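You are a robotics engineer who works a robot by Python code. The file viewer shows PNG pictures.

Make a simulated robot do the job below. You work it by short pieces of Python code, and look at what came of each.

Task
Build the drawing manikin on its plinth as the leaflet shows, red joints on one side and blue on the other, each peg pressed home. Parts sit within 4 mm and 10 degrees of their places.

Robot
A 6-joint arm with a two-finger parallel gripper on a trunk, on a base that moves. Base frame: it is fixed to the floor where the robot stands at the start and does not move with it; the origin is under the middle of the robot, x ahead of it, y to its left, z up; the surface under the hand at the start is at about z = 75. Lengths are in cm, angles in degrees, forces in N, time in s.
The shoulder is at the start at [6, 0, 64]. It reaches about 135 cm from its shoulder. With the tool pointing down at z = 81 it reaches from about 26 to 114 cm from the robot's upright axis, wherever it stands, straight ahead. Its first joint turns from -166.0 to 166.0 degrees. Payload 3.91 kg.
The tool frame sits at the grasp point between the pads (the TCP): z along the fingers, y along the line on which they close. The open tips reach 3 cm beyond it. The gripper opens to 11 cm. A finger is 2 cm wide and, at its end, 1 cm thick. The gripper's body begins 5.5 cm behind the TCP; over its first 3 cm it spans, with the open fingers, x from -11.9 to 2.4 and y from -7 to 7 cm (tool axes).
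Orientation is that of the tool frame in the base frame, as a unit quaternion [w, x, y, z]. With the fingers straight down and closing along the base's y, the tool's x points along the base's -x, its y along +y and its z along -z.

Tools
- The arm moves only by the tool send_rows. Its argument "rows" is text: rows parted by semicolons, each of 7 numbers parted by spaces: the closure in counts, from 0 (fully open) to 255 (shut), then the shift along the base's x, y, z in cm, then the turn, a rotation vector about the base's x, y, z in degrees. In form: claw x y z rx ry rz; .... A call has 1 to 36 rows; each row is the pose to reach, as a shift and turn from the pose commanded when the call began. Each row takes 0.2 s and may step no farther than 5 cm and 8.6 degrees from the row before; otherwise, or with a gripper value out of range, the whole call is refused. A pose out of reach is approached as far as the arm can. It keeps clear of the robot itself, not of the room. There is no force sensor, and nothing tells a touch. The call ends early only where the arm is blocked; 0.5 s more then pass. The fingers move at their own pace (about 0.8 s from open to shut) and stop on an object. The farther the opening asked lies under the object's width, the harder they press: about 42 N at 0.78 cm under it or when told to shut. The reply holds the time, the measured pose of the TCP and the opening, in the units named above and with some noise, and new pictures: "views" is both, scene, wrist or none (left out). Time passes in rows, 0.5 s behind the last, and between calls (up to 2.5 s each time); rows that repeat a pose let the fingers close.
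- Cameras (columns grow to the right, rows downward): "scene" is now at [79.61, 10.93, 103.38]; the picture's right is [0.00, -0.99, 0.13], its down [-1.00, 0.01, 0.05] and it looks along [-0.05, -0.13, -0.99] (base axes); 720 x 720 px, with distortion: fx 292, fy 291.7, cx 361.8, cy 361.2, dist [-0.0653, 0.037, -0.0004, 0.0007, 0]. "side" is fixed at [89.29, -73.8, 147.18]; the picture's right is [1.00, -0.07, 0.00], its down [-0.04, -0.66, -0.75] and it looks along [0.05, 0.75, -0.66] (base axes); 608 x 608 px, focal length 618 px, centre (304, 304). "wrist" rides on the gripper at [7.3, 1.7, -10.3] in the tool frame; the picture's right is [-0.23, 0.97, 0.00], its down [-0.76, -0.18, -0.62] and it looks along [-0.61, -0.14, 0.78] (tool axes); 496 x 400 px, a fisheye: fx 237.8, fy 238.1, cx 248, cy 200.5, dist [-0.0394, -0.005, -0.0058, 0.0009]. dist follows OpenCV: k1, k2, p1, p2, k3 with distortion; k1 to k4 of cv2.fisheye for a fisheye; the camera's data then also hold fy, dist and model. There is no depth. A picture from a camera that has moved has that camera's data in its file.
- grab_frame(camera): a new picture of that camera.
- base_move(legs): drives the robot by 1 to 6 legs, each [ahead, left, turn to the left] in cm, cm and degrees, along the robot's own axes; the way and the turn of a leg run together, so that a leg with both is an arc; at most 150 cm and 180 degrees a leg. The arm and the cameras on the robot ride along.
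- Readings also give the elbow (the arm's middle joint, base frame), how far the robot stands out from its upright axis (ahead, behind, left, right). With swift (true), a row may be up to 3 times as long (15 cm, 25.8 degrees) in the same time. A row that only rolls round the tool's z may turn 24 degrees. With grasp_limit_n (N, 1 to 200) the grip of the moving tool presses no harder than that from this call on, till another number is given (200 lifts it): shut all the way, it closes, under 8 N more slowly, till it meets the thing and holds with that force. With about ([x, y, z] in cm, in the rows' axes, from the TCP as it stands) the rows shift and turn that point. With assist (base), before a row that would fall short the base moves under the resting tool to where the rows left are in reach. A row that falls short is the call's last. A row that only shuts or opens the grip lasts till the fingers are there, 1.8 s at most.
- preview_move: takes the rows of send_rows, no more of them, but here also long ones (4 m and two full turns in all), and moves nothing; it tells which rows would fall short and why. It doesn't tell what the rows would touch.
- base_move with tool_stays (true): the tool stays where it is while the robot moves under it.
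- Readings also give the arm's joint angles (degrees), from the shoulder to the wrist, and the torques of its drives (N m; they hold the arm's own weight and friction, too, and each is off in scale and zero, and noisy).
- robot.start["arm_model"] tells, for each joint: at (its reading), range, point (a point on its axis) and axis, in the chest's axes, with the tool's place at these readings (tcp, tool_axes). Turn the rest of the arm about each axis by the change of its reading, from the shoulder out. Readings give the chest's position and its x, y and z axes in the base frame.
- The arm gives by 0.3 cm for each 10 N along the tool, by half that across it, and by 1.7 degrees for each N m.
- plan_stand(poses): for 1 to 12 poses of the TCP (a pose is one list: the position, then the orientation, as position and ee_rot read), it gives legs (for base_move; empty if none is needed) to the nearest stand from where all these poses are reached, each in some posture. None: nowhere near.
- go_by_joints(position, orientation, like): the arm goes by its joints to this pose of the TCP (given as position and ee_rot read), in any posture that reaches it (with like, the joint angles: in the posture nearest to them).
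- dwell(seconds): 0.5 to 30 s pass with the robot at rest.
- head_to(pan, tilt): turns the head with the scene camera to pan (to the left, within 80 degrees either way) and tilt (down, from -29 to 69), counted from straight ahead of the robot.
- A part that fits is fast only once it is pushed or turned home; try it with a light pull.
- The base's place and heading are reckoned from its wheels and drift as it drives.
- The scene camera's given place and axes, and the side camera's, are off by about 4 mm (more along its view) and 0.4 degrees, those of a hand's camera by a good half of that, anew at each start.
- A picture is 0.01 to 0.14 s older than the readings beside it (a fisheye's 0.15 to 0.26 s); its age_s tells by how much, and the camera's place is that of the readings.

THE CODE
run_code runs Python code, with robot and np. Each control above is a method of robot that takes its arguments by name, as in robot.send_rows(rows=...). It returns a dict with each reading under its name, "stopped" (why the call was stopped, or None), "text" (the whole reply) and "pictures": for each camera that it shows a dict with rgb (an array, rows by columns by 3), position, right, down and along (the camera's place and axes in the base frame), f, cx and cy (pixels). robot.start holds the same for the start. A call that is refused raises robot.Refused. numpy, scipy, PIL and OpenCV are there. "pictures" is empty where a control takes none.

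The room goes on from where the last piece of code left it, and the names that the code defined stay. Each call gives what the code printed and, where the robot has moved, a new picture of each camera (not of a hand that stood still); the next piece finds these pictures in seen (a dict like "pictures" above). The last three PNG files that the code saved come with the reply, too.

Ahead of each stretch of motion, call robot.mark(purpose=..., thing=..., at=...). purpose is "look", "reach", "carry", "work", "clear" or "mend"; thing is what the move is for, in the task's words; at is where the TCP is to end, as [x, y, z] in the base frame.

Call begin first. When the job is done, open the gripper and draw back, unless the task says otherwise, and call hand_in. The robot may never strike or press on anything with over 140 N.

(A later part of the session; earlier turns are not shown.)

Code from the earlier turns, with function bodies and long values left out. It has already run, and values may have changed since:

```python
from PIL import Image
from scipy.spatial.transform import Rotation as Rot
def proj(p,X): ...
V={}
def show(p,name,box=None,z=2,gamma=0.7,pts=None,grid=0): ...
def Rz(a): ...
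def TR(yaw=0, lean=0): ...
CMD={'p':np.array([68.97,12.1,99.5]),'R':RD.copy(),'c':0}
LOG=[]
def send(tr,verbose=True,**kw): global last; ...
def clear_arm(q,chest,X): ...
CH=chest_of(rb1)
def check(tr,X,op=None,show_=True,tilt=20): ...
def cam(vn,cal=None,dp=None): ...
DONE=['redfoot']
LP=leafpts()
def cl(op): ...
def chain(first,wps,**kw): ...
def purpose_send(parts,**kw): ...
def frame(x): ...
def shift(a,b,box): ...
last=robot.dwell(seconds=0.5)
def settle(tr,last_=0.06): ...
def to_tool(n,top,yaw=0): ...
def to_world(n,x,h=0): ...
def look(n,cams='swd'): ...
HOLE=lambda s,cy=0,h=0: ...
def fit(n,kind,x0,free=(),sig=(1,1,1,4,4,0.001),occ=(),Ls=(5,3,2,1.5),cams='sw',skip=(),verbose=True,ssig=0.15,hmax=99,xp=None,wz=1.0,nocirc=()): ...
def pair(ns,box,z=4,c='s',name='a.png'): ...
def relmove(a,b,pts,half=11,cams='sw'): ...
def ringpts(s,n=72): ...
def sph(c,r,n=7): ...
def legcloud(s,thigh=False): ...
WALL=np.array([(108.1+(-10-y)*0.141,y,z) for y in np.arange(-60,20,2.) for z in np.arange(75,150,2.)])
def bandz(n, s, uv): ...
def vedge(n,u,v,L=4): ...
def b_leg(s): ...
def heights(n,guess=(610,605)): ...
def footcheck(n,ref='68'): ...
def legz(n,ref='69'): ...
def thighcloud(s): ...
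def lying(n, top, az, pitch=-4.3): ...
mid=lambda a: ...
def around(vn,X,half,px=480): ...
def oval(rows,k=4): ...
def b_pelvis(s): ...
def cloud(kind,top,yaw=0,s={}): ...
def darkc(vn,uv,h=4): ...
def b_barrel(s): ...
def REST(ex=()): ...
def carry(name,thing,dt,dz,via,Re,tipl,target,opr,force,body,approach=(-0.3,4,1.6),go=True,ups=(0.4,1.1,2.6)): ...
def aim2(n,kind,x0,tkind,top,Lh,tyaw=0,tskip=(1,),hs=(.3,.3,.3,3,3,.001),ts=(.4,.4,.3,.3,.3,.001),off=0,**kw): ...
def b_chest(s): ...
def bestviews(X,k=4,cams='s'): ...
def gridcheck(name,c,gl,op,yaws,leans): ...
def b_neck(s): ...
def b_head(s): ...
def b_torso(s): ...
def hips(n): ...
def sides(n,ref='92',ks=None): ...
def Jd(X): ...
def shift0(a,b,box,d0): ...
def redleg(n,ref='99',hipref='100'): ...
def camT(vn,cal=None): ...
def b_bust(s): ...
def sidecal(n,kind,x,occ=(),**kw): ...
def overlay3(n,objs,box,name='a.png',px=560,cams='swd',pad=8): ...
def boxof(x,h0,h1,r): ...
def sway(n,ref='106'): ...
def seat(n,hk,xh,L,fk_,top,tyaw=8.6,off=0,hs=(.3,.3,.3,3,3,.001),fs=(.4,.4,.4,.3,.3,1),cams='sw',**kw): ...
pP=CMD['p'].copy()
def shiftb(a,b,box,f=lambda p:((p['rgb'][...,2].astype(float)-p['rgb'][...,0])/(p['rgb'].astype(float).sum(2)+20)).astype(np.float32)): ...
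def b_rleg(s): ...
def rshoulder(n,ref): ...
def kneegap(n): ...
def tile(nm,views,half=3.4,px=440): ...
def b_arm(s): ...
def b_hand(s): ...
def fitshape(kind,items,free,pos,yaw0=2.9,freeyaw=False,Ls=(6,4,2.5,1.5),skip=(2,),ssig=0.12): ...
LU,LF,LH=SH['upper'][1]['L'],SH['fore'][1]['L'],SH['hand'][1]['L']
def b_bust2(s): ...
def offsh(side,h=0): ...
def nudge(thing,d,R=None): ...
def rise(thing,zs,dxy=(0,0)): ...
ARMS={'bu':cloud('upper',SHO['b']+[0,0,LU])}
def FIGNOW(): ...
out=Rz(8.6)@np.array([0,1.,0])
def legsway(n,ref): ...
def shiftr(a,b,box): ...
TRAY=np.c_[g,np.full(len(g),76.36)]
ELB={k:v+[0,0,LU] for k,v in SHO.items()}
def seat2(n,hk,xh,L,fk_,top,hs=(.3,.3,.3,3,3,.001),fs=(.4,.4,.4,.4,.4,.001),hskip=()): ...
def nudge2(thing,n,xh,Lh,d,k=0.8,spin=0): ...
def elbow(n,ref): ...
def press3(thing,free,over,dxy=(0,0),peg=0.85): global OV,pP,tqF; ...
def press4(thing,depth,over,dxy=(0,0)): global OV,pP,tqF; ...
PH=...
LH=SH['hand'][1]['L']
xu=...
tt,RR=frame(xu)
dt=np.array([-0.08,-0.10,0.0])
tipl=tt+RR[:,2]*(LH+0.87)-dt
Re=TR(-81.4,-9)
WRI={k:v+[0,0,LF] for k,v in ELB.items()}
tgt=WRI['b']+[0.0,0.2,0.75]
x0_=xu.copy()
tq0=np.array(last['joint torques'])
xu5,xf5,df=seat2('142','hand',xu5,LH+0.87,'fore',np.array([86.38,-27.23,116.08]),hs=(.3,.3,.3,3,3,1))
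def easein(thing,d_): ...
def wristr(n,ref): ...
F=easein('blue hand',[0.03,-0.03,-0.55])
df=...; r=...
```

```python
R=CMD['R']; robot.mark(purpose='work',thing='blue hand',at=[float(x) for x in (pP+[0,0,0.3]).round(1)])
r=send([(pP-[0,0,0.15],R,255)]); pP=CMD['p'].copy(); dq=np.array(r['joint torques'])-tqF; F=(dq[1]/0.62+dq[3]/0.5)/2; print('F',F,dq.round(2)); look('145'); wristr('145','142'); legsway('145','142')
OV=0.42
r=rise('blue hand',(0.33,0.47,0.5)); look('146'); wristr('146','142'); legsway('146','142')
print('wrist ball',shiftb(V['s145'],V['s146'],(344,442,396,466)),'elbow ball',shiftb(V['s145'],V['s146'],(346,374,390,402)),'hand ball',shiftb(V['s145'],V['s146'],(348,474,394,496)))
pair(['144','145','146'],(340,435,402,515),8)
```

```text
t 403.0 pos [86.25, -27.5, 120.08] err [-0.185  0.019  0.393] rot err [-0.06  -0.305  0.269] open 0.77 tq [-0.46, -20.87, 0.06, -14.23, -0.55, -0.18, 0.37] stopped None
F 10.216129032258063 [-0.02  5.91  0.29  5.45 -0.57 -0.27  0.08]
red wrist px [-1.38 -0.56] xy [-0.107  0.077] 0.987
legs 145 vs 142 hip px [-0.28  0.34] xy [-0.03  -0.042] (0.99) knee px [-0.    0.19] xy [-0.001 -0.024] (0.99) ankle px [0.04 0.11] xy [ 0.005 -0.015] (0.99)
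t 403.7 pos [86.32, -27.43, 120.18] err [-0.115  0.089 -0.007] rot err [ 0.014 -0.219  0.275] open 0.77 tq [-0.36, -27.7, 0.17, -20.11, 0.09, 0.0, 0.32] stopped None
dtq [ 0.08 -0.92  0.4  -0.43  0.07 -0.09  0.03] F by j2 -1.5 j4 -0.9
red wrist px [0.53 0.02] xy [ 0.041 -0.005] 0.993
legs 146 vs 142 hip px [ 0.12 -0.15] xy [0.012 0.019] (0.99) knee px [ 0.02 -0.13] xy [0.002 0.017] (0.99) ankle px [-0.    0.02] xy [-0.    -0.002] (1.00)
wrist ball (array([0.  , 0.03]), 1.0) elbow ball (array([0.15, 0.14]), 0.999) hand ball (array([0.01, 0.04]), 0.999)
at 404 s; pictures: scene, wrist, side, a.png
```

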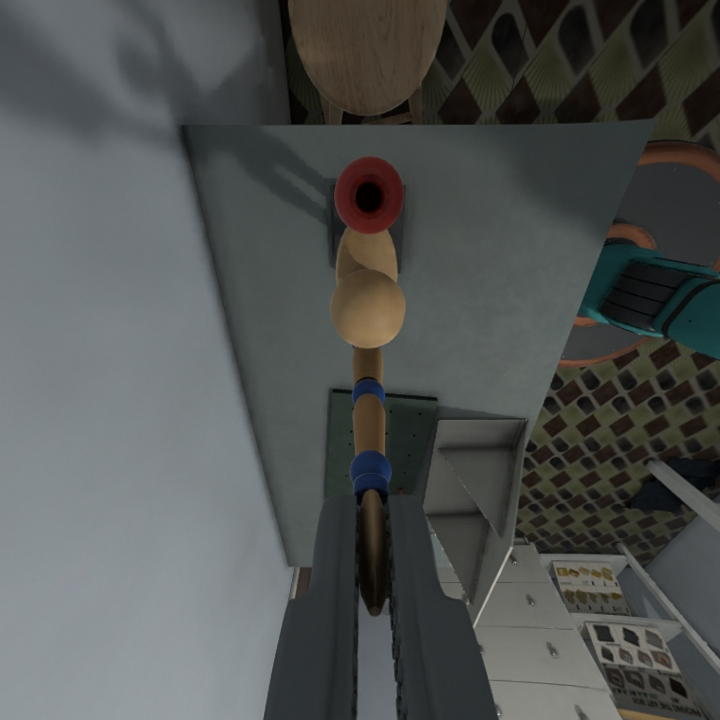

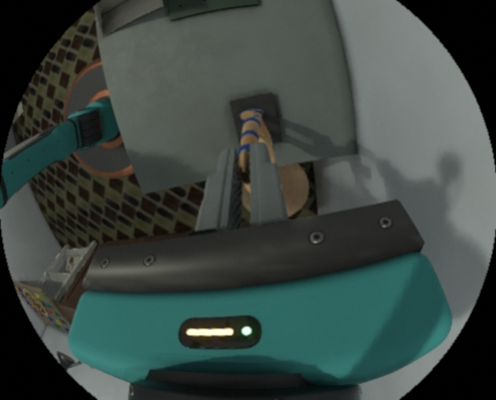

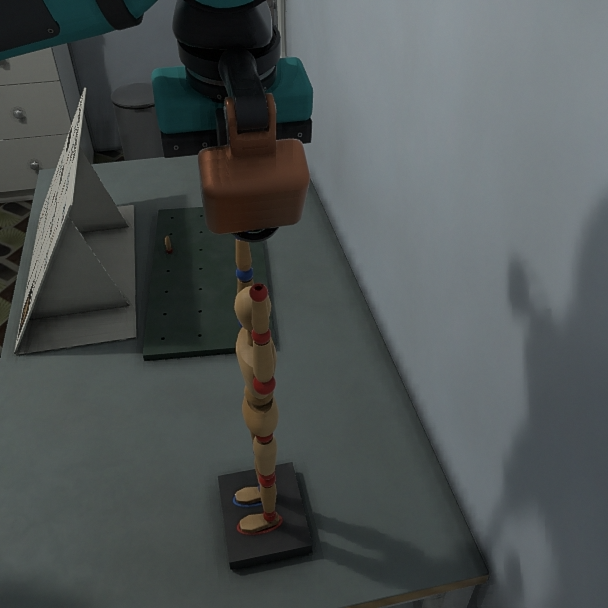

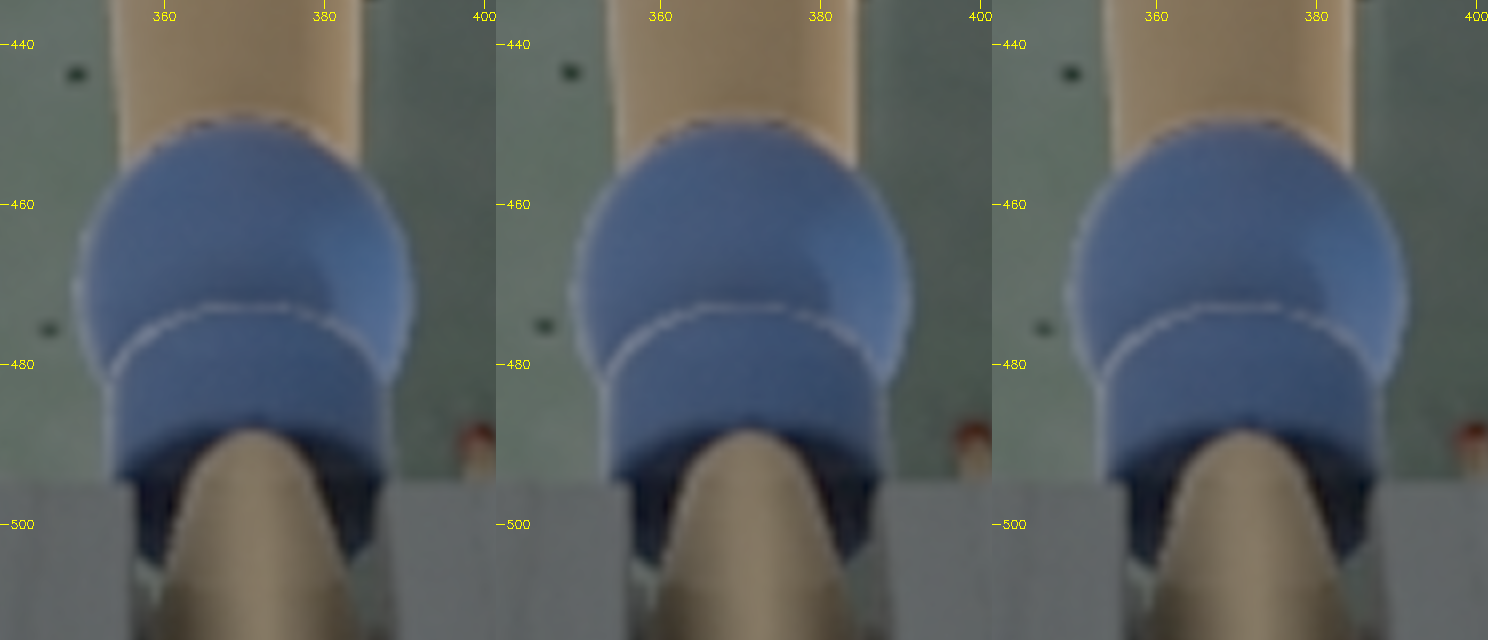

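```python
tq1=np.array(last['joint torques']); r=rise('blue hand',(0.60,)); look('147'); print('step',(np.array(r['joint torques'])-tq1).round(2)); wristr('147','142'); legsway('147','142')
print('wrist ball',shiftb(V['s145'],V['s147'],(344,442,396,466)),'elbow ball',shiftb(V['s145'],V['s147'],(346,374,390,402)),'hand ball',shiftb(V['s145'],V['s147'],(348,474,394,496)))
D0=list(DONE); DONE.append('bluehand')
for nm in['redhand']:
    X=np.r_[PH[nm][:2],76.36+LH-1.5]
    for yaw in(-87.1,):
        for lean in(4,0,-3,-6,-9):
            R=TR(yaw,lean); p=X-R@np.array([0,0,1.9]); w=check([(p+[0,0,z],R,cl(2.4)) for z in(12,6,3,0)],LP,show_=False); print(yaw,lean,w)
print(last['joint angles'], last.get('base'), [k for k in last if k not in('pictures','text')])
```

```text
t 404.2 pos [86.36, -27.4, 120.19] err [-0.075  0.119 -0.097] rot err [-0.147 -0.231  0.277] open 0.77 tq [-1.74, -30.4, 0.06, -22.05, 0.37, 0.06, 0.39] stopped None
dtq [-1.3  -3.62  0.29 -2.37  0.35 -0.03  0.1 ] F by j2 -5.8 j4 -4.7
step [-1.38 -2.7  -0.11 -1.94  0.28  0.06  0.07]
red wrist px [ 0.63 -0.19] xy [0.05 0.02] 0.992
legs 147 vs 142 hip px [ 0.1  -0.26] xy [0.011 0.033] (0.99) knee px [ 0.04 -0.22] xy [0.005 0.029] (0.99) ankle px [ 0.01 -0.04] xy [0.001 0.006] (1.00)
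wrist ball (array([-0.01,  0.04]), 1.0) elbow ball (array([0.24, 0.13]), 0.999) hand ball (array([0.  , 0.01]), 0.999)
-87.1 4 {'fore': 1.4, 'wrist': 4.9, 'body': 3.6, 'neck': 7.2, 'wcam': 11.0, 'scam': 6.5, 'brk': 8.3, 'fing': 8.9}
-87.1 0 {'fore': 1.4, 'wrist': 4.8, 'body': 3.5, 'neck': 7.1, 'wcam': 10.9, 'scam': 6.4, 'brk': 8.3, 'fing': 8.9}
-87.1 -3 {'fore': 1.3, 'wrist': 4.7, 'body': 3.4, 'neck': 7.0, 'wcam': 10.9, 'scam': 6.3, 'brk': 8.3, 'fing': 8.9}
-87.1 -6 {'fore': 1.2, 'wrist': 4.7, 'body': 3.4, 'neck': 6.9, 'wcam': 10.8, 'scam': 6.2, 'brk': 8.2, 'fing': 8.8}
-87.1 -9 {'fore': 1.0, 'wrist': 4.6, 'body': 3.3, 'neck': 6.8, 'wcam': 10.7, 'scam': 5.9, 'brk': 8.1, 'fing': 8.9}
[3.6, 4.9, 0.0, 70.7, 9.7, 106.1, 80.3] None ['stopped', 'clock', 'position', 'ee_rot', 'opening', 'joint angles', 'joint torques', 'elbow', "joints allow a turn about the tool's z of", 'robot x, y, heading', 'stands out', 'chest position', 'chest axes', 'head pan, tilt']
at 404 s; pictures: scene, wrist, side
```

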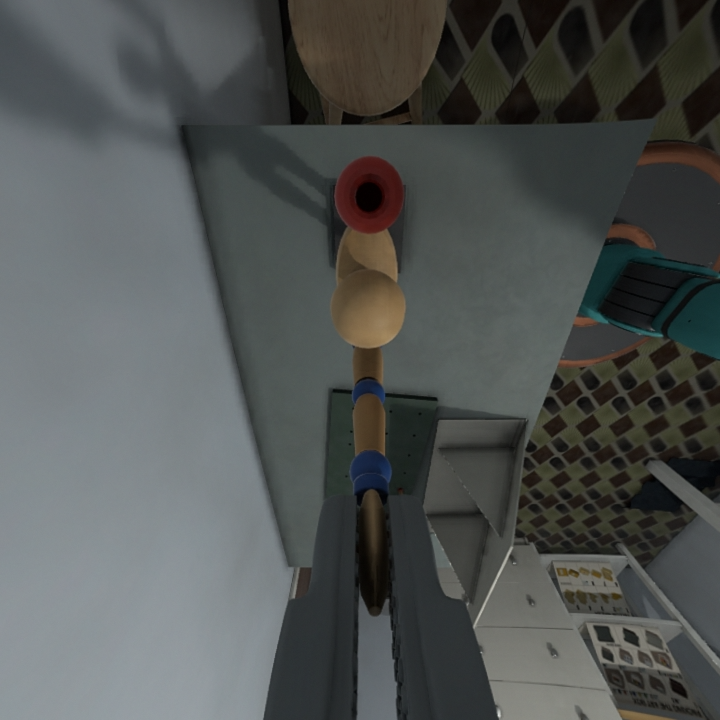

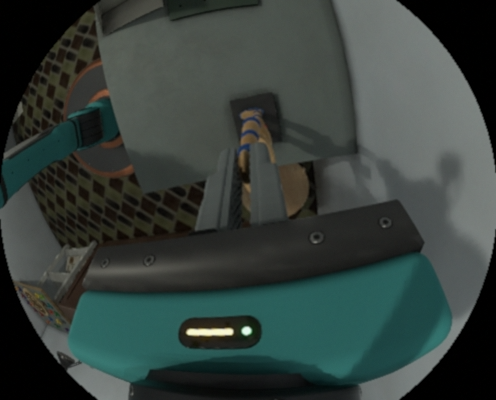

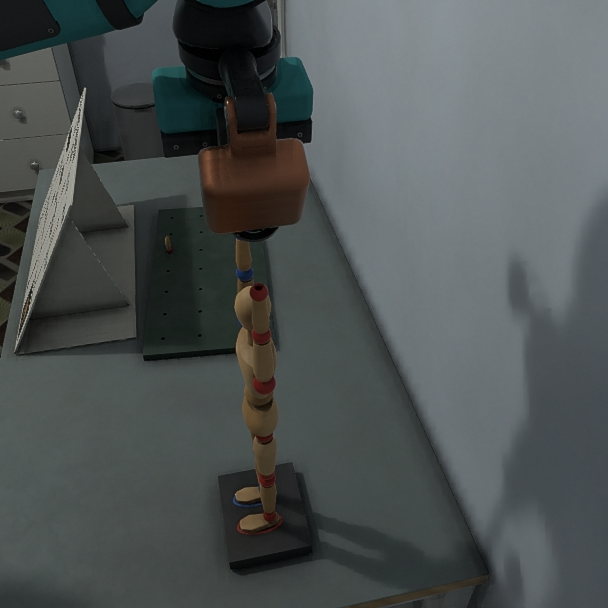

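```python
o=[]
for i,(c_,l) in enumerate(LOG):
    if c_['p'][0]<78 and c_['p'][1]>-2 and c_['p'][2]<84 and 'chest position' in l:
        q=np.array(l['joint angles']); ch=(np.array(l['chest position']),CH[1]); d=clear_arm(q,ch,LP); o.append((i,c_['p'].round(1).tolist(),round(float(d['fore']),1),round(float(d['wrist']),1),np.round(l['chest position'],0).tolist()))
for x in o: print(x)
X=np.r_[PH['redhand'][:2],76.36+LH-1.5]
for roll in(0,2,4):
    for lean in(-4,-8):
        R=Rz(2.9)@Rot.from_rotvec([0,np.radians(roll),0]).as_matrix()@Rz(-2.9)@TR(-87.1,lean); p=X-R@np.array([0,0,1.9]); w=check([(p+[0,0,z],R,cl(2.4)) for z in(12,6,3,0)],LP,show_=False); print(roll,lean,(-R[:,2]).round(2),w['fore'])
top=LP[LP[:,2]>100.8]; print(top.min(0),top.max(0))
Image.fromarray(np.hstack([show(V['d'+n],None,(0,60,260,340),3.4,0.6,pts=proj(cam('d'+n),top),grid=20) for n in ['119','147']])).save('a.png')
```

```text
(2, [70.8, 12.6, 79.9], 1.9, 7.0, [25.0, -27.0, 64.0])
(3, [70.7, 12.8, 79.8], 1.8, 6.9, [25.0, -27.0, 64.0])
(11, [69.6, 30.7, 79.7], 1.9, 6.1, [25.0, -27.0, 64.0])
(12, [69.6, 30.6, 79.7], 1.9, 6.2, [25.0, -27.0, 64.0])
(17, [76.7, 1.0, 82.5], 6.4, 8.7, [25.0, -27.0, 64.0])
(18, [76.7, 1.1, 82.5], 6.4, 8.9, [25.0, -27.0, 64.0])
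(56, [69.1, 36.6, 79.6], 2.0, 7.0, [25.0, -27.0, 64.0])
(57, [69.2, 36.7, 79.5], 2.1, 7.1, [25.0, -27.0, 64.0])
(62, [70.9, 6.3, 79.9], 2.5, 6.6, [25.0, -27.0, 64.0])
(63, [70.9, 6.3, 79.5], 2.4, 6.6, [25.0, -27.0, 64.0])
(98, [75.7, 31.0, 80.0], 5.1, 14.9, [25.0, -27.0, 64.0])
(99, [75.7, 31.0, 79.6], 4.8, 14.9, [25.0, -27.0, 64.0])
(110, [70.3, 18.6, 80.0], 2.6, 8.0, [25.0, -27.0, 64.0])
(111, [70.3, 18.7, 79.6], 2.3, 7.9, [25.0, -27.0, 64.0])
(125, [75.8, 19.2, 80.7], 4.0, 10.2, [25.0, -27.0, 64.0])
(126, [75.9, 19.1, 80.7], 4.0, 10.3, [25.0, -27.0, 64.0])
(137, [76.4, 7.3, 80.0], 3.1, 9.4, [25.0, -27.0, 64.0])
(138, [76.4, 7.3, 80.0], 2.9, 9.2, [25.0, -27.0, 64.0])
(144, [75.6, 24.6, 80.0], 3.4, 10.1, [25.0, -27.0, 64.0])
(145, [75.6, 24.6, 80.0], 3.4, 10.1, [25.0, -27.0, 64.0])
(152, [75.0, 36.6, 80.1], 3.8, 11.2, [25.0, -27.0, 64.0])
(153, [74.9, 36.6, 80.1], 3.8, 11.3, [25.0, -27.0, 64.0])
(159, [76.2, 12.6, 80.1], 3.0, 9.3, [25.0, -27.0, 64.0])
(160, [76.2, 12.6, 80.1], 2.9, 9.1, [25.0, -27.0, 64.0])
(171, [70.8, 0.4, 80.4], 4.9, 3.7, [25.0, -27.0, 64.0])
(172, [70.7, 0.3, 80.4], 4.9, 3.7, [25.0, -27.0, 64.0])
0 -4 [ 0.   -0.07  1.  ] 1.2
0 -8 [ 0.01 -0.14  0.99] 1.1
2 -4 [ 0.04 -0.07  1.  ] 1.6
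2 -8 [ 0.04 -0.14  0.99] 1.4
4 -4 [ 0.07 -0.07  1.  ] 1.9
4 -8 [ 0.08 -0.14  0.99] 1.8
[ 55.738   1.924 100.852] [ 62.203  43.166 101.46 ]
at 404 s; pictures: a.png
```

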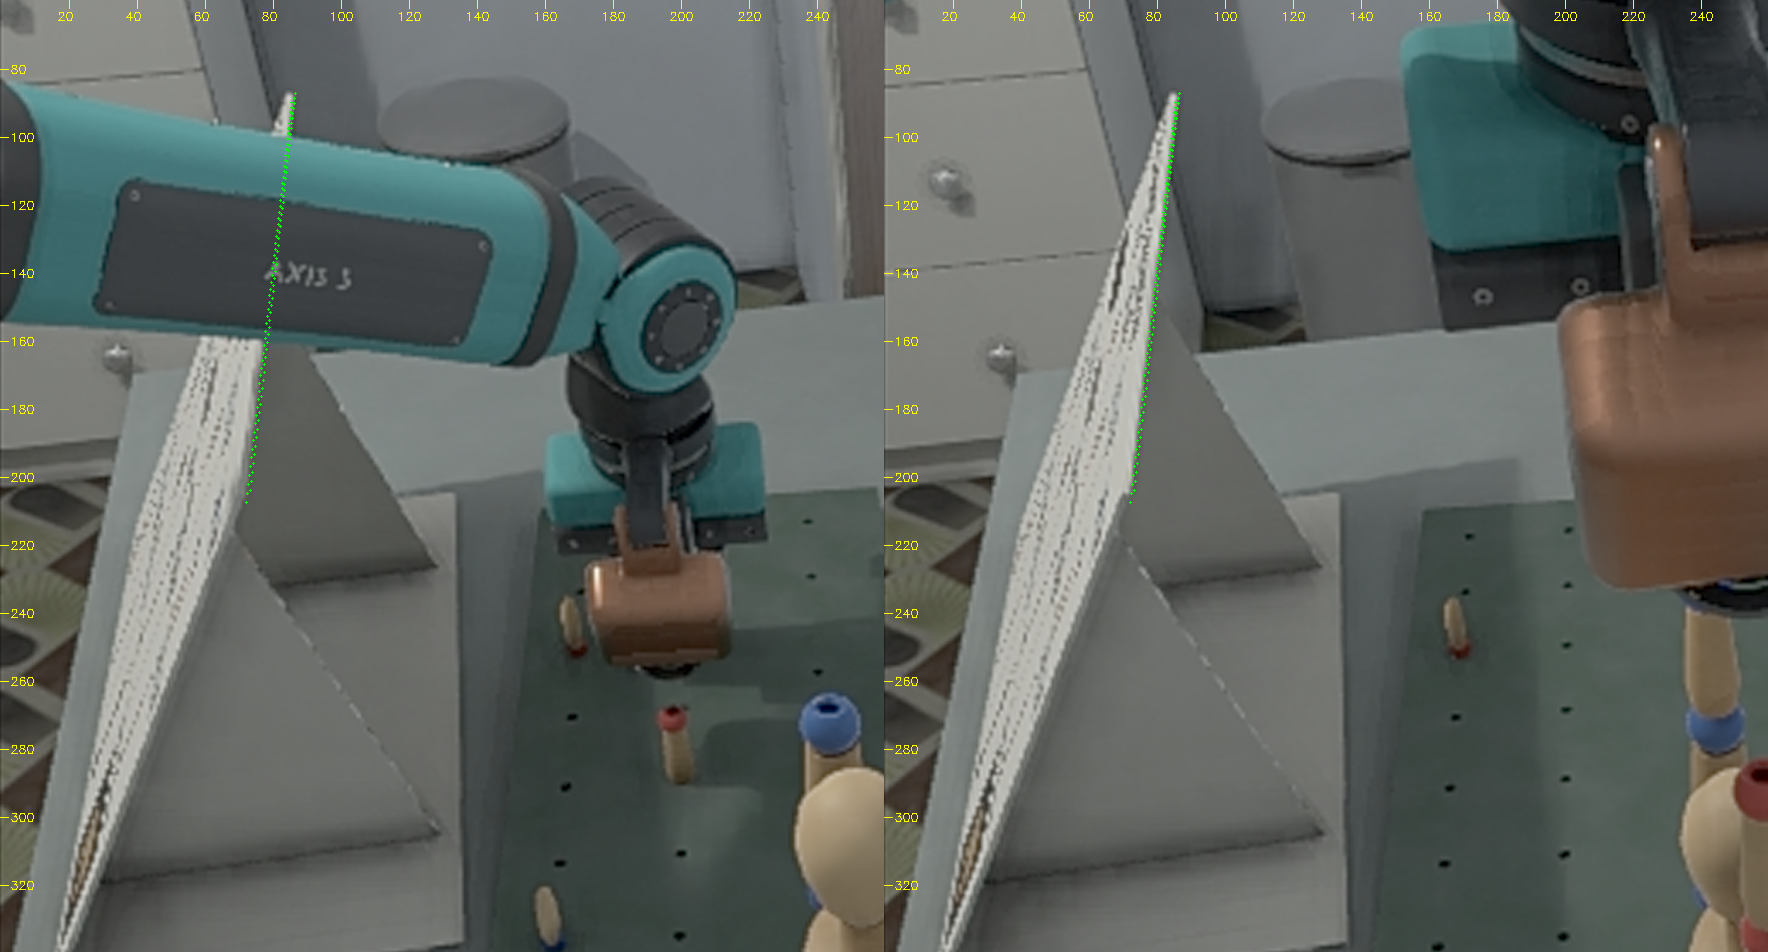

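```python
WRI['b']=np.array([86.38,-27.24,116.08]); ARMS['bh']=cloud('hand',WRI['b']+[0,0,LH],8.6)
R0=CMD['R']; p=pP+[0,0,0.43]; c=cl(2.4)
rel=[(p,R0,c),(p,R0,c),(p+out*0.4+[0,0,0.7],R0,c),(p+out*2.0+[0,0,1.9],R0,c)]
Ru=Rz(2.9)@Rot.from_rotvec([0,np.radians(2.5),0]).as_matrix()@Rz(-2.9)@TR(-87.1,-6); XH=np.r_[69.63,24.55,76.36+LH]; pg=XH-[0,0,1.5]-Ru@np.array([0,0,2.08])
tr=settle(chain(rel,[((84,-19,122.3),R0,c),((79.5,-5,116),TR(-84,-8),c),((73.5,17,97),Ru,c),(pg+[0.5,-0.5,6.0],Ru,c),(pg+[0.05,0,2.4],Ru,c,3),(pg,Ru,c,1.8)],v=4.4))
UR=cloud('hand',XH,2.9)
ws=[check(tr[1:],X) for X in(FIGNOW(),WALL,LP,UR,TRAY)]; print(len(tr))
if min(min(w.values()) for w in ws)>=0.45 and min(ws[2].values())>=1.7:
    r=purpose_send([(('clear','blue hand'),tr[:4]),(('reach','red hand'),tr[4:])]); look('148')
    xu,su,E=fit('148','hand',to_tool('148',XH,2.9),sig=(.5,.5,.3,.3,.3,1),skip=(2,),Ls=(9,5,2,1.5))
    print(to_world('148',xu)[0], 'contact in tool',frame(xu)[0]+frame(xu)[1][:,2]*1.5); overlay3('148',[('hand',xu)],boxof(xu,0,4.2,1.0),cams='sw'); sway('148','140'); wristr('148','142')
    print('leaflet',shift(V['d147'],V['d148'],(10,250,70,350)))
```

```text
rows 23 {'fore': 16.0, 'wrist': 16.6, 'body': 5.9, 'neck': 8.8, 'wcam': 10.2, 'scam': 3.8, 'brk': 10.6, 'fing': 0.7} q end [-47.  12.   0. 105.   7.  61. 131.] j6 max 108.0 j7 81.0 132.0
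rows 23 {'fore': 25.4, 'wrist': 19.1, 'body': 16.8, 'neck': 20.2, 'wcam': 20.4, 'scam': 20.5, 'brk': 22.2, 'fing': 21.4} q end [-47.  12.   0. 105.   7.  61. 131.] j6 max 108.0 j7 81.0 132.0
rows 23 {'fore': 1.7, 'wrist': 5.7, 'body': 5.0, 'neck': 7.8, 'wcam': 11.8, 'scam': 6.4, 'brk': 9.3, 'fing': 10.5} q end [-47.  12.   0. 105.   7.  61. 131.] j6 max 108.0 j7 81.0 132.0
rows 23 {'fore': 20.4, 'wrist': 16.8, 'body': 6.1, 'neck': 9.0, 'wcam': 10.3, 'scam': 7.4, 'brk': 11.6, 'fing': 0.7} q end [-47.  12.   0. 105.   7.  61. 131.] j6 max 108.0 j7 81.0 132.0
rows 23 {'fore': 23.2, 'wrist': 20.0, 'body': 9.1, 'neck': 12.5, 'wcam': 13.8, 'scam': 5.9, 'brk': 14.0, 'fing': 1.0} q end [-47.  12.   0. 105.   7.  61. 131.] j6 max 108.0 j7 81.0 132.0
24
t 405.6 pos [86.24, -25.37, 122.22] err [0.104 0.171 0.203] rot err [-0.159 -0.07   0.29 ] open 2.36 tq [-1.05, -27.3, -0.14, -19.06, 0.16, -0.12, 0.39] stopped None
t 410.7 pos [69.7, 24.38, 80.64] err [-0.031  0.043  0.088] rot err [-0.252 -0.078  0.316] open 2.36 tq [-1.22, -33.49, -0.08, -19.47, -0.04, -0.05, 0.38] stopped None
hand 148 [  0.224  -0.139   0.667  -2.441  -5.563 -91.268] sd [0.02 0.   0.01 0.12 0.27] {} sp0:96/0.20 sp1:51/0.49 wp0:52/0.21 wp1:29/0.20
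[69.586 24.614 79.977] contact in tool [ 0.079 -0.075  2.159]
sway 148 vs 140 rsh px [-0.63 -0.05] xy [-0.057  0.01 ] (1.00) hip px [-0.3   0.09] xy [-0.031 -0.009] (0.99) knee px [-0.03 -0.02] xy [-0.004  0.002] (1.00)
red wrist px [-1.09 -0.29] xy [-0.085  0.042] 0.984
leaflet (array([0.02, 0.  ], dtype=float32), 0.999)
at 411 s; pictures: scene, wrist, side, a.png
```

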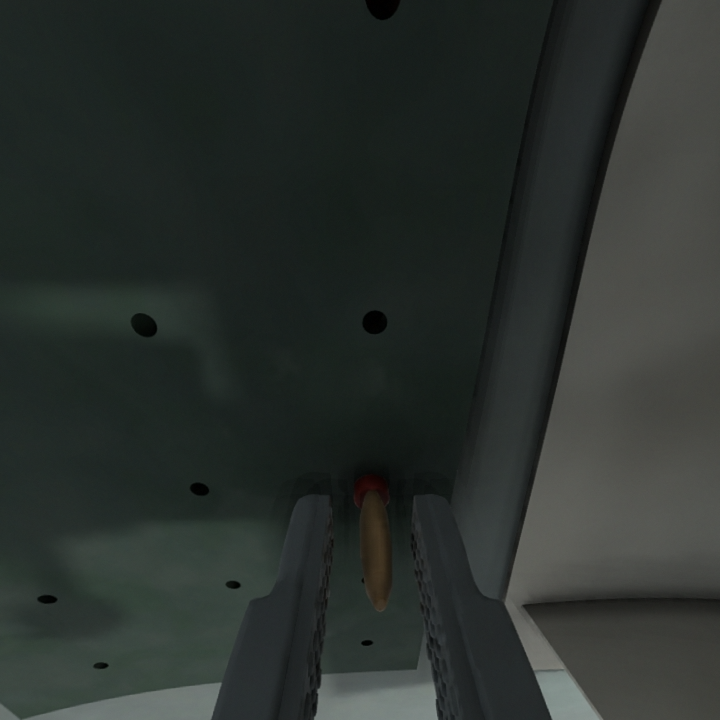

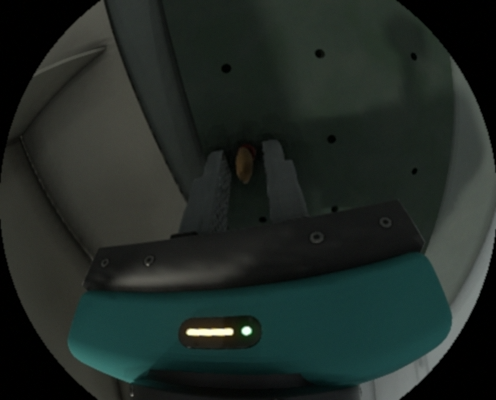

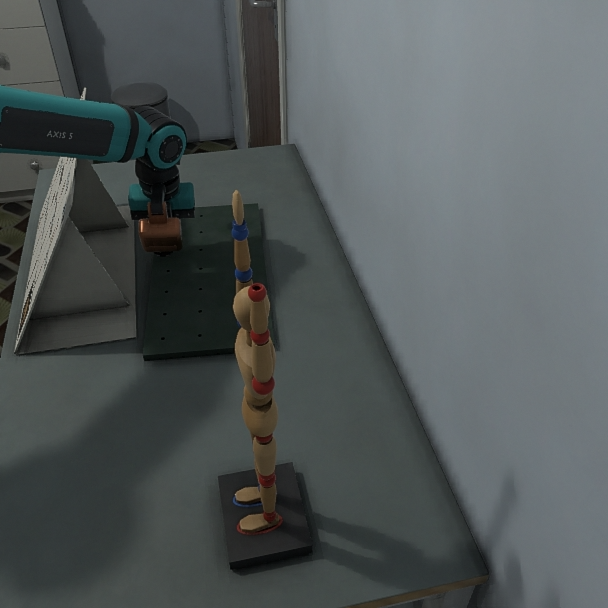

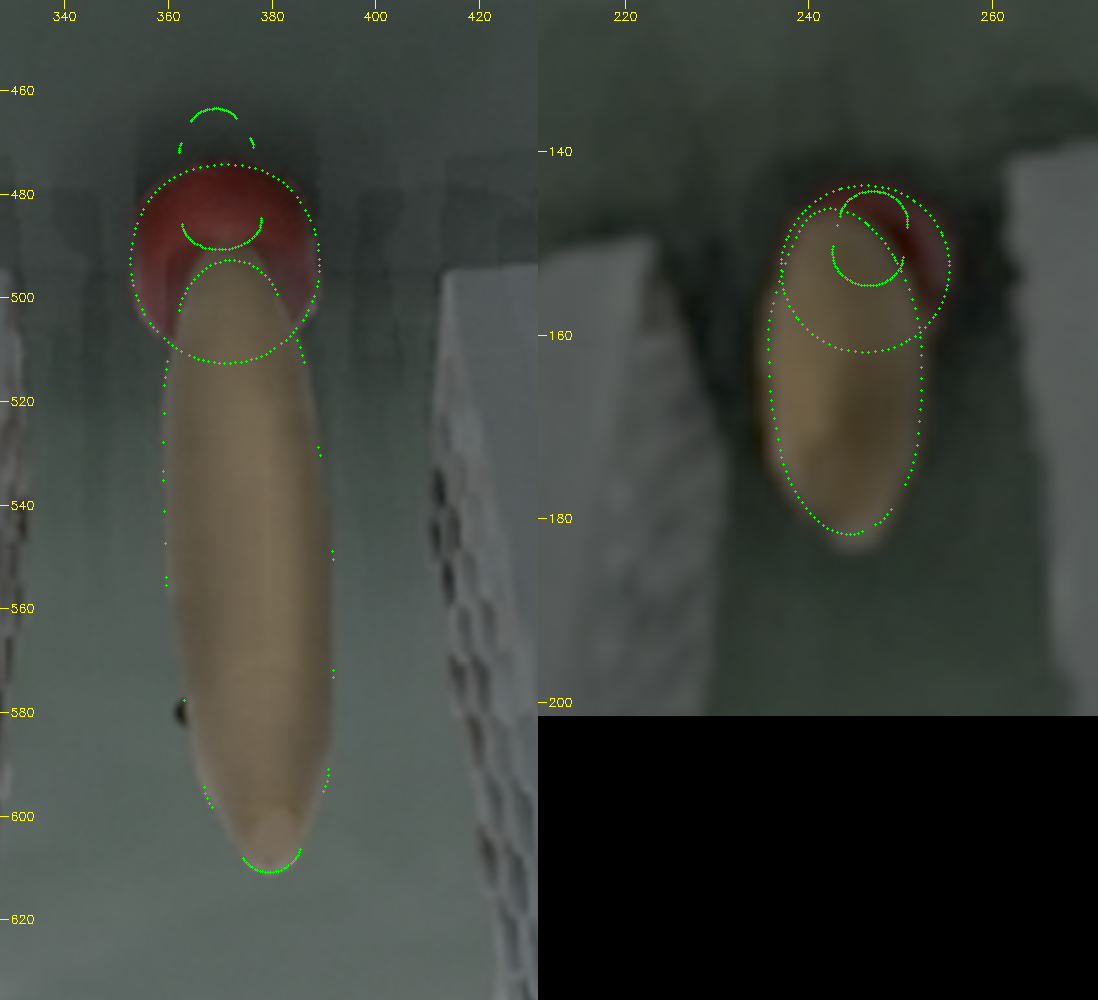

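```python
for n in('141','142'):
    b_,_,E=fit(n,'fore',to_tool(n,WRI['r'],8.6),sig=(.4,.4,.15,.4,.4,.001),Ls=(9,5,2,1.5),skip=(1,2),cams='s',verbose=False); print(n,to_world(n,b_)[0])
dt=np.array([0.03,-0.08,0.03]); x0_=xu.copy(); x0_[:3]-=dt; x0_[1]=0.0; x0_[3]=-0.5; x0_[5]=-89.8
tt,RR=frame(x0_); tipl=tt+RR[:,2]*(LH+0.87)
Re=TR(-81.4,-6); tgt=np.array([87.68,-35.68+0.16,116.03+0.8])
tr=carry('redhand','red hand',dt,0,[(np.array([0.5,-0.2,3.6]),None),(np.array([73.5,18,97.]),None),(np.array([78.5,-5,116.]),TR(-84,-6)),(np.array([80.3,-23,122.5]),Re),(np.array([82.8,-32.5,123.2]),Re)],Re,tipl,tgt,(0.6,1.05),26,FIGNOW(),approach=(-1.4,0.8,1.0))
look('149')
xu5,xf5,df=seat2('149','hand',x0_,LH+0.87,'fore',np.array([87.7,-35.68,116.03]),hs=(.3,.3,.3,3,3,1))
```

```text
141 [ 87.844 -35.757 116.103]
142 [ 87.802 -35.618 116.102]
rows 32 {'fore': 18.9, 'wrist': 18.7, 'body': 8.3, 'neck': 12.3, 'wcam': 12.7, 'scam': 4.2, 'brk': 11.3, 'fing': 2.9} q end [ 10.   8.   0.  65.   6. 108.  74.] j6 max 109.0 j7 74.0 132.0
rows 32 {'fore': 25.2, 'wrist': 18.8, 'body': 16.8, 'neck': 20.2, 'wcam': 20.4, 'scam': 20.5, 'brk': 22.2, 'fing': 22.1} q end [ 10.   8.   0.  65.   6. 108.  74.] j6 max 109.0 j7 74.0 132.0
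rows 32 {'fore': 1.7, 'wrist': 5.6, 'body': 5.0, 'neck': 7.7, 'wcam': 11.8, 'scam': 6.4, 'brk': 9.3, 'fing': 11.4} q end [ 10.   8.   0.  65.   6. 108.  74.] j6 max 109.0 j7 74.0 132.0
Traceback (most recent call last):
  File "code135", line 5, in carry
    if len(rs): ws.append(check(tr,rs,op=np.mean(opr)))
                          ~~~~~^^^^^^^^^^^^^^^^^^^^^^^
  File "code10", line 9, in check
    q,e=ik(p,R,CH,q); qs.append(q); d={**clear_arm(q,CH,X),**clear_hand(p,R,X,11*(1-c/255) if op is None else op,tilt)}
                                         ~~~~~~~~~^^^^^^^^
  File "code8", line 43, in clear_arm
    return dict(fore=dseg(X,Wc+u*6,Wc+u*52).min()-4.05,wrist=dseg(X,Wc-j*2.5,Wc+j*2.5).min()-4.3)
                     ~~~~^^^^^^^^^^^^^^^^^^
  File "code8", line 33, in dseg
    t=np.clip((X-a)@(b-a)/((b-a)@(b-a)),0,1); return np.linalg.norm(X-a-t[:,None]*(b-a),axis=1)
               ~^~
ValueError: operands could not be broadcast together with shapes (1,0) (3,)
at 411 s; pictures: none, as the robot has not moved
```

```python
REST=lambda ex=():np.zeros((0,3))
tgt=np.array([87.72,-35.66+0.16,116.08+0.8])
tr=carry('redhand','red hand',dt,0,[(np.array([0.5,-0.2,3.6]),None),(np.array([73.5,18,97.]),None),(np.array([78.5,-5,116.]),TR(-84,-6)),(np.array([80.3,-23,122.5]),Re),(np.array([82.8,-32.5,123.2]),Re)],Re,tipl,tgt,(0.6,1.05),26,FIGNOW(),approach=(-1.4,0.8,1.0))
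look('149')
xu5,xf5,df=seat2('149','hand',x0_,LH+0.87,'fore',np.array([87.72,-35.66,116.08]),hs=(.3,.3,.3,3,3,1))
```

```text
rows 32 {'fore': 19.0, 'wrist': 18.7, 'body': 8.3, 'neck': 12.3, 'wcam': 12.7, 'scam': 4.2, 'brk': 11.3, 'fing': 2.9} q end [ 10.   8.   0.  65.   6. 109.  74.] j6 max 109.0 j7 74.0 132.0
rows 32 {'fore': 25.2, 'wrist': 18.8, 'body': 16.7, 'neck': 20.2, 'wcam': 20.4, 'scam': 20.4, 'brk': 22.2, 'fing': 22.0} q end [ 10.   8.   0.  65.   6. 109.  74.] j6 max 109.0 j7 74.0 132.0
rows 32 {'fore': 1.7, 'wrist': 5.6, 'body': 5.0, 'neck': 7.7, 'wcam': 11.8, 'scam': 6.4, 'brk': 9.3, 'fing': 11.4} q end [ 10.   8.   0.  65.   6. 109.  74.] j6 max 109.0 j7 74.0 132.0
held [np.float64(0.7)] target [ 87.725 -35.796 121.989]
t 412.5 pos [69.65, 24.48, 80.68] err [0.002 0.114 0.151] rot err [ 0.007 -0.479  0.373] open 0.76 tq [-1.68, -33.7, -0.13, -19.62, 0.19, 0.2, 0.38] stopped None
t 419.0 pos [87.74, -35.81, 122.13] err [ 0.015 -0.014  0.141] rot err [-0.047 -0.228  0.323] open 0.77 tq [-1.28, -30.24, -0.07, -18.8, 0.0, -0.13, 0.39] stopped None
hand 149 [  0.202  -0.008   0.633  -0.709  -6.354 -90.45 ] sd [0.03 0.   0.01 0.14 0.33] {} sp0:62/0.25 sp1:30/0.28 sp2:36/0.27 wp0:33/0.61 wp1:9/0.73
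fore 149 [ -0.461  -0.043   6.01   -0.305  -7.231 -89.707] sd [0.02 0.   0.02 0.14 0.27] {} sp0:78/0.10 sp1:51/0.14 sc0:17/0.28 sc1:14/0.21 wp0:17/0.20 wp1:48/0.37
diff [0.077 0.084 0.922] hole [ 87.7  -35.7  116.11] axis [ 0.015 -0.006 -1.   ] yaw 9.3 target axis [ 0.01  -0.022 -1.   ]
at 419 s; pictures: scene, wrist, side, a.png
```

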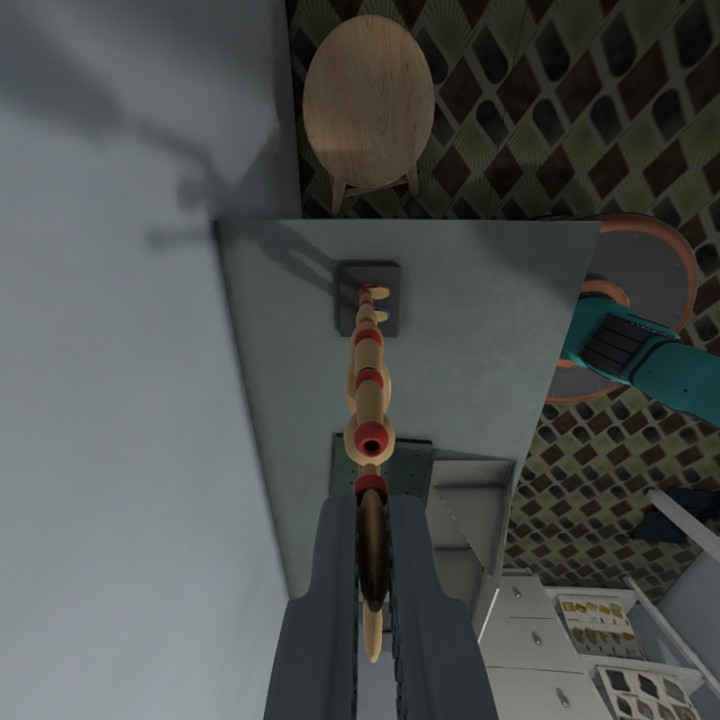

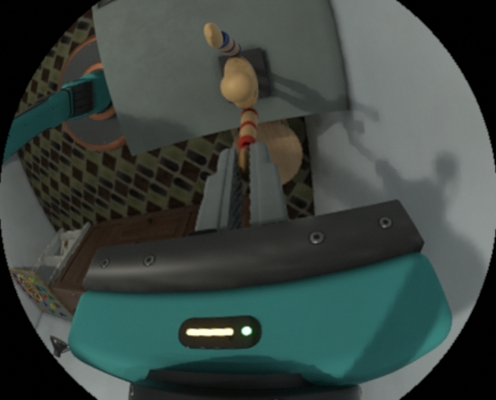

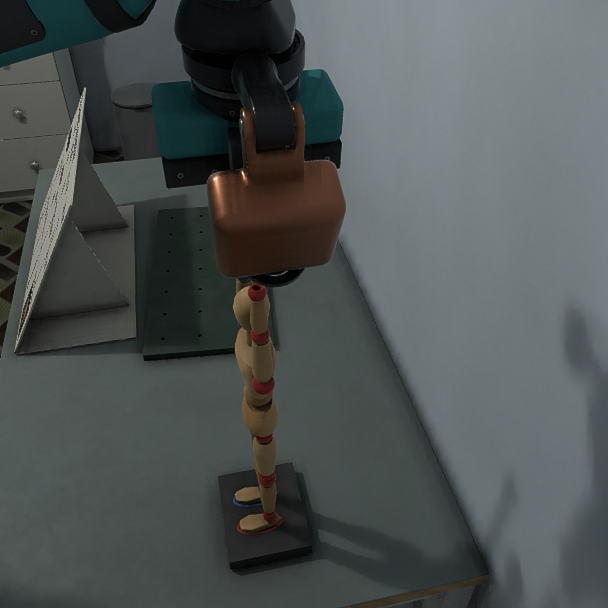

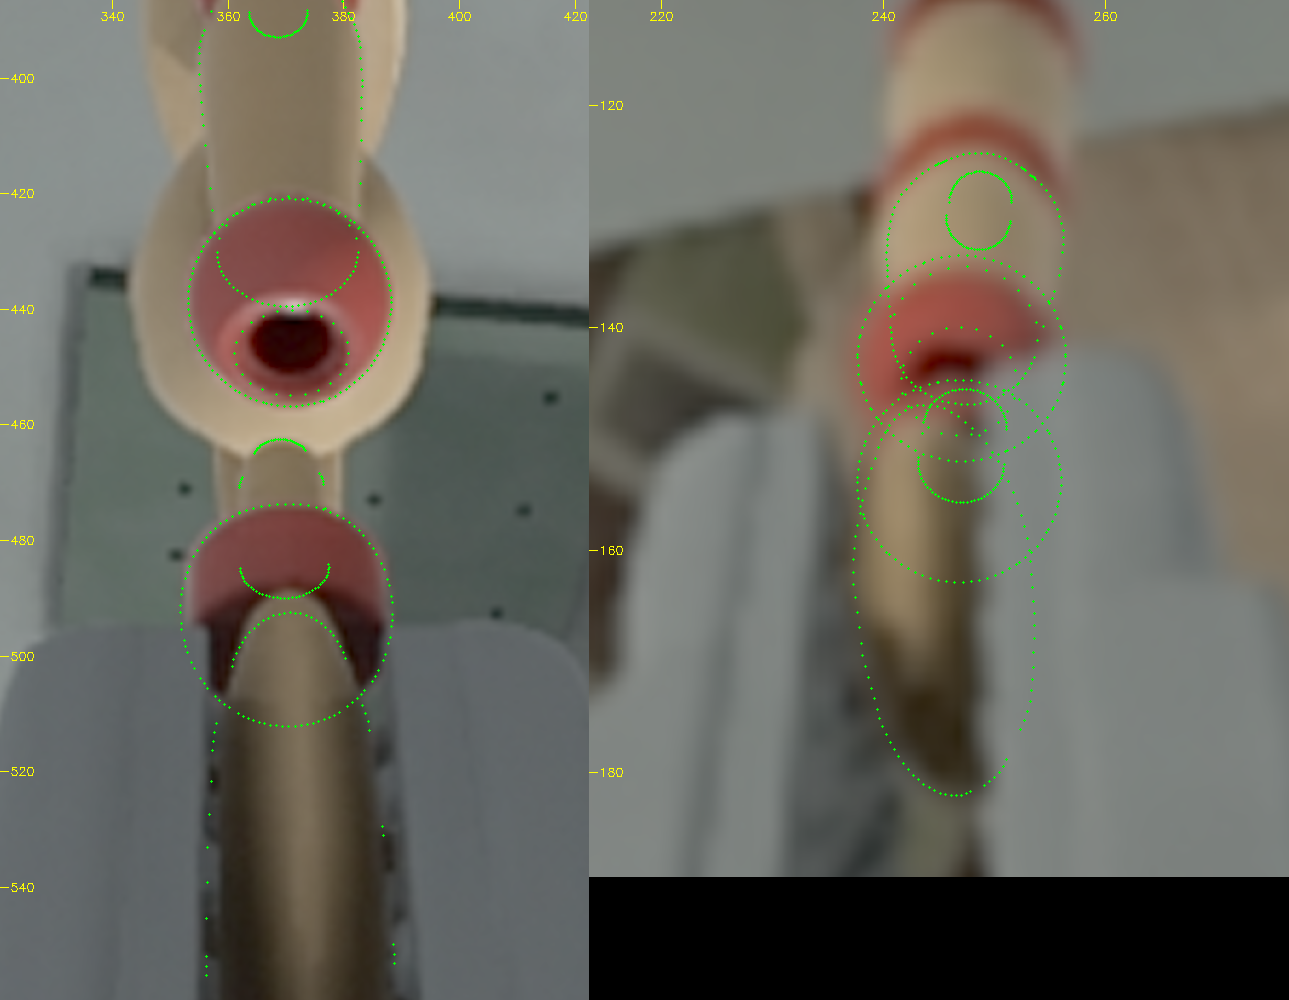

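```python
tq0=np.array(last['joint torques'])
r=nudge('red hand',[-0.03,-0.16,-0.78]); look('150'); print('dtq',(np.array(r['joint torques'])-tq0).round(2))
xu5,xf5,df=seat2('150','hand',xu5,LH+0.87,'fore',np.array([87.7,-35.72,116.1]),hs=(.3,.3,.3,3,3,1)); sway('150','149')
```

```text
t 419.9 pos [87.69, -35.92, 121.32] err [-0.005  0.036  0.111] rot err [-0.047 -0.228  0.323] open 0.77 tq [-0.98, -30.07, -0.18, -19.29, -0.09, -0.08, 0.33] stopped None
dtq [ 0.3   0.17 -0.11 -0.49 -0.09  0.05 -0.06]
hand 150 [  0.196  -0.007   0.627  -0.694  -6.497 -91.145] sd [0.03 0.   0.01 0.12 0.32] {} sp0:62/0.24 sp1:30/0.25 sp2:36/0.24 wp0:35/0.65 wp1:6/0.61
fore 150 [ -0.22    0.067   5.241  -0.2    -7.304 -89.695] sd [0.02 0.   0.02 0.13 0.27] {} sp0:59/0.09 sp1:47/0.13 sc0:18/0.19 sc1:14/0.19 wp0:14/0.43 wp1:48/0.36
diff [-0.003 -0.11   0.137] hole [ 87.68  -35.571 116.036] axis [ 0.016 -0.009 -1.   ] yaw 10.0 target axis [ 0.01  -0.024 -1.   ]
sway 150 vs 149 rsh px [ 0.   -0.01] xy [0.    0.001] (1.00) hip px [-0.01  0.03] xy [-0.001 -0.003] (1.00) knee px [-0.01 -0.01] xy [-0.001  0.002] (1.00)
at 420 s; pictures: scene, wrist, side, a.png
```

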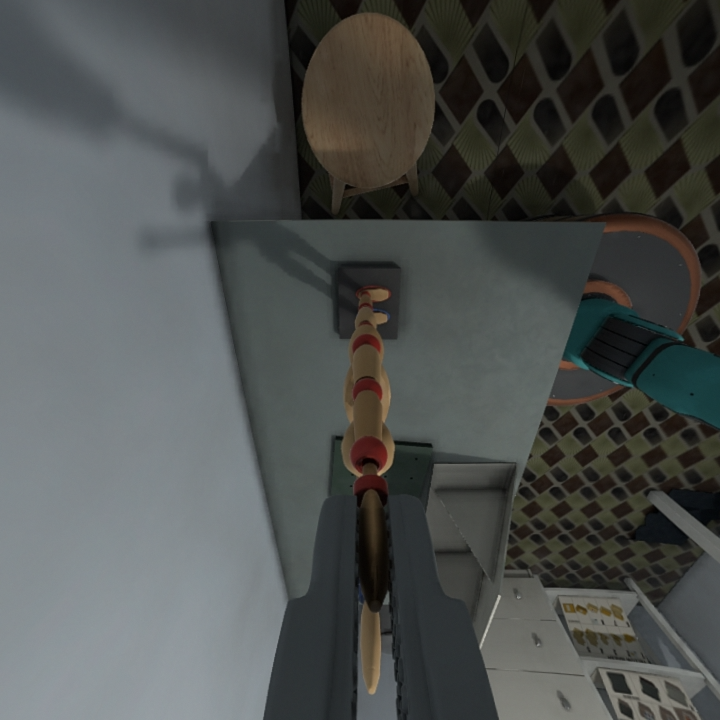

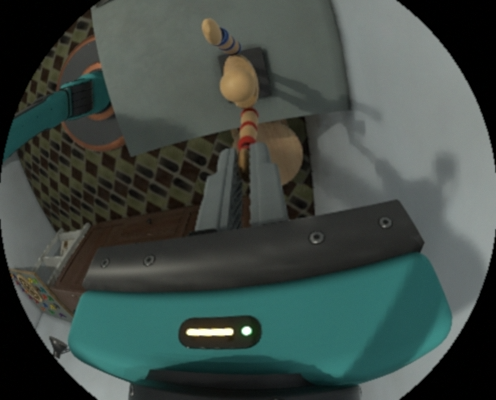

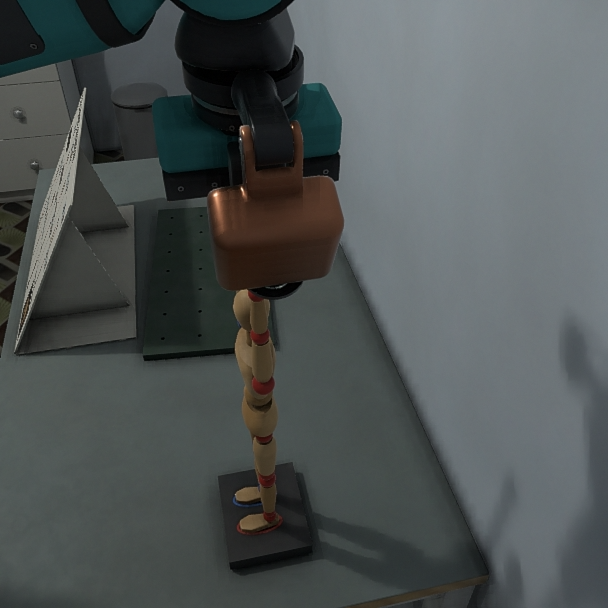

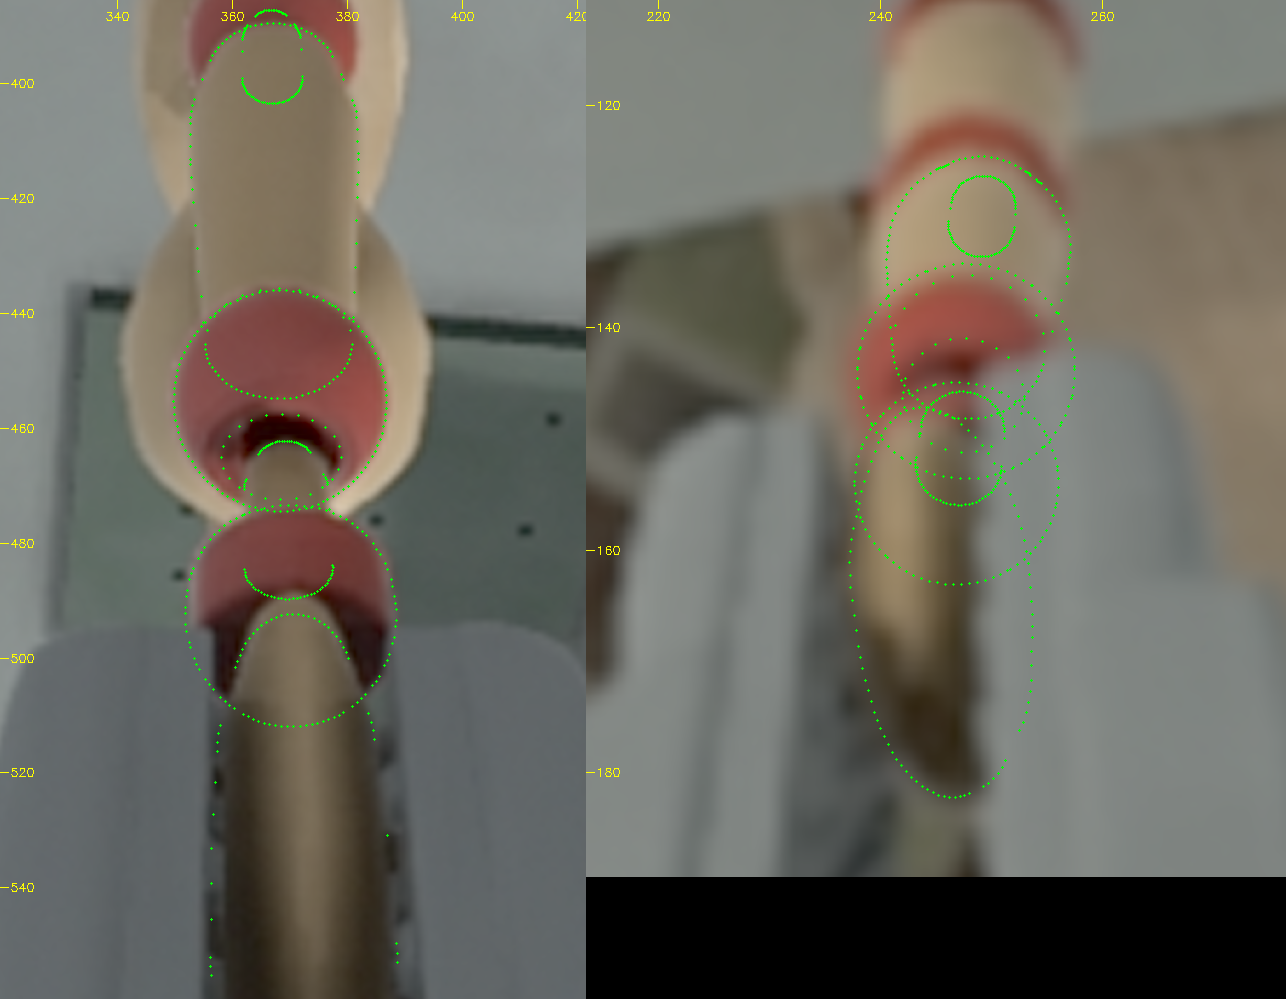

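```python
import inspect
F=easein('red hand',[0,0,-0.6]); print('F',F)
look('151')
r=seat2('151','hand',xu5,LH+0.87,'fore',np.array([87.7,-35.68,116.08]),hs=(.1,.1,.1,1,1,1),hskip=(2,))
print(r)
```

```text
t 420.6 pos [87.62, -35.9, 120.67] err [-0.075  0.056  0.061] rot err [-0.047 -0.228  0.323] open 0.77 tq [-1.23, -29.91, 0.0, -19.18, 0.0, -0.08, 0.34] stopped None
F 0.2 [-0.25  0.16  0.18  0.11  0.09  0.    0.01]
F 0.23903225806451567
hand 151 [  0.185  -0.006   0.624  -0.556  -6.222 -91.498] sd [0.03 0.01 0.01 0.17 0.45] {} sp0:61/0.31 sp1:28/0.40 wp0:34/0.64 wp1:6/0.99
fore 151 [ -0.212   0.03    4.675  -0.406  -7.099 -89.721] sd [0.02 0.   0.02 0.13 0.34] {} sp0:47/0.04 sp1:45/0.27 sc0:2/0.06 sc1:14/0.17 wp0:11/0.25 wp1:58/0.29
diff [ 0.015 -0.045 -0.426] hole [ 87.616 -35.637 116.047] axis [ 0.011 -0.003 -1.   ] yaw 10.3 target axis [ 0.011 -0.019 -1.   ]
(array([  0.185,  -0.006,   0.624,  -0.556,  -6.222, -91.498]), array([ -0.212,   0.03 ,   4.675,  -0.406,  -7.099, -89.721]), array([ 0.015, -0.045, -0.426]))
at 421 s; pictures: scene, wrist, side, a.png
```

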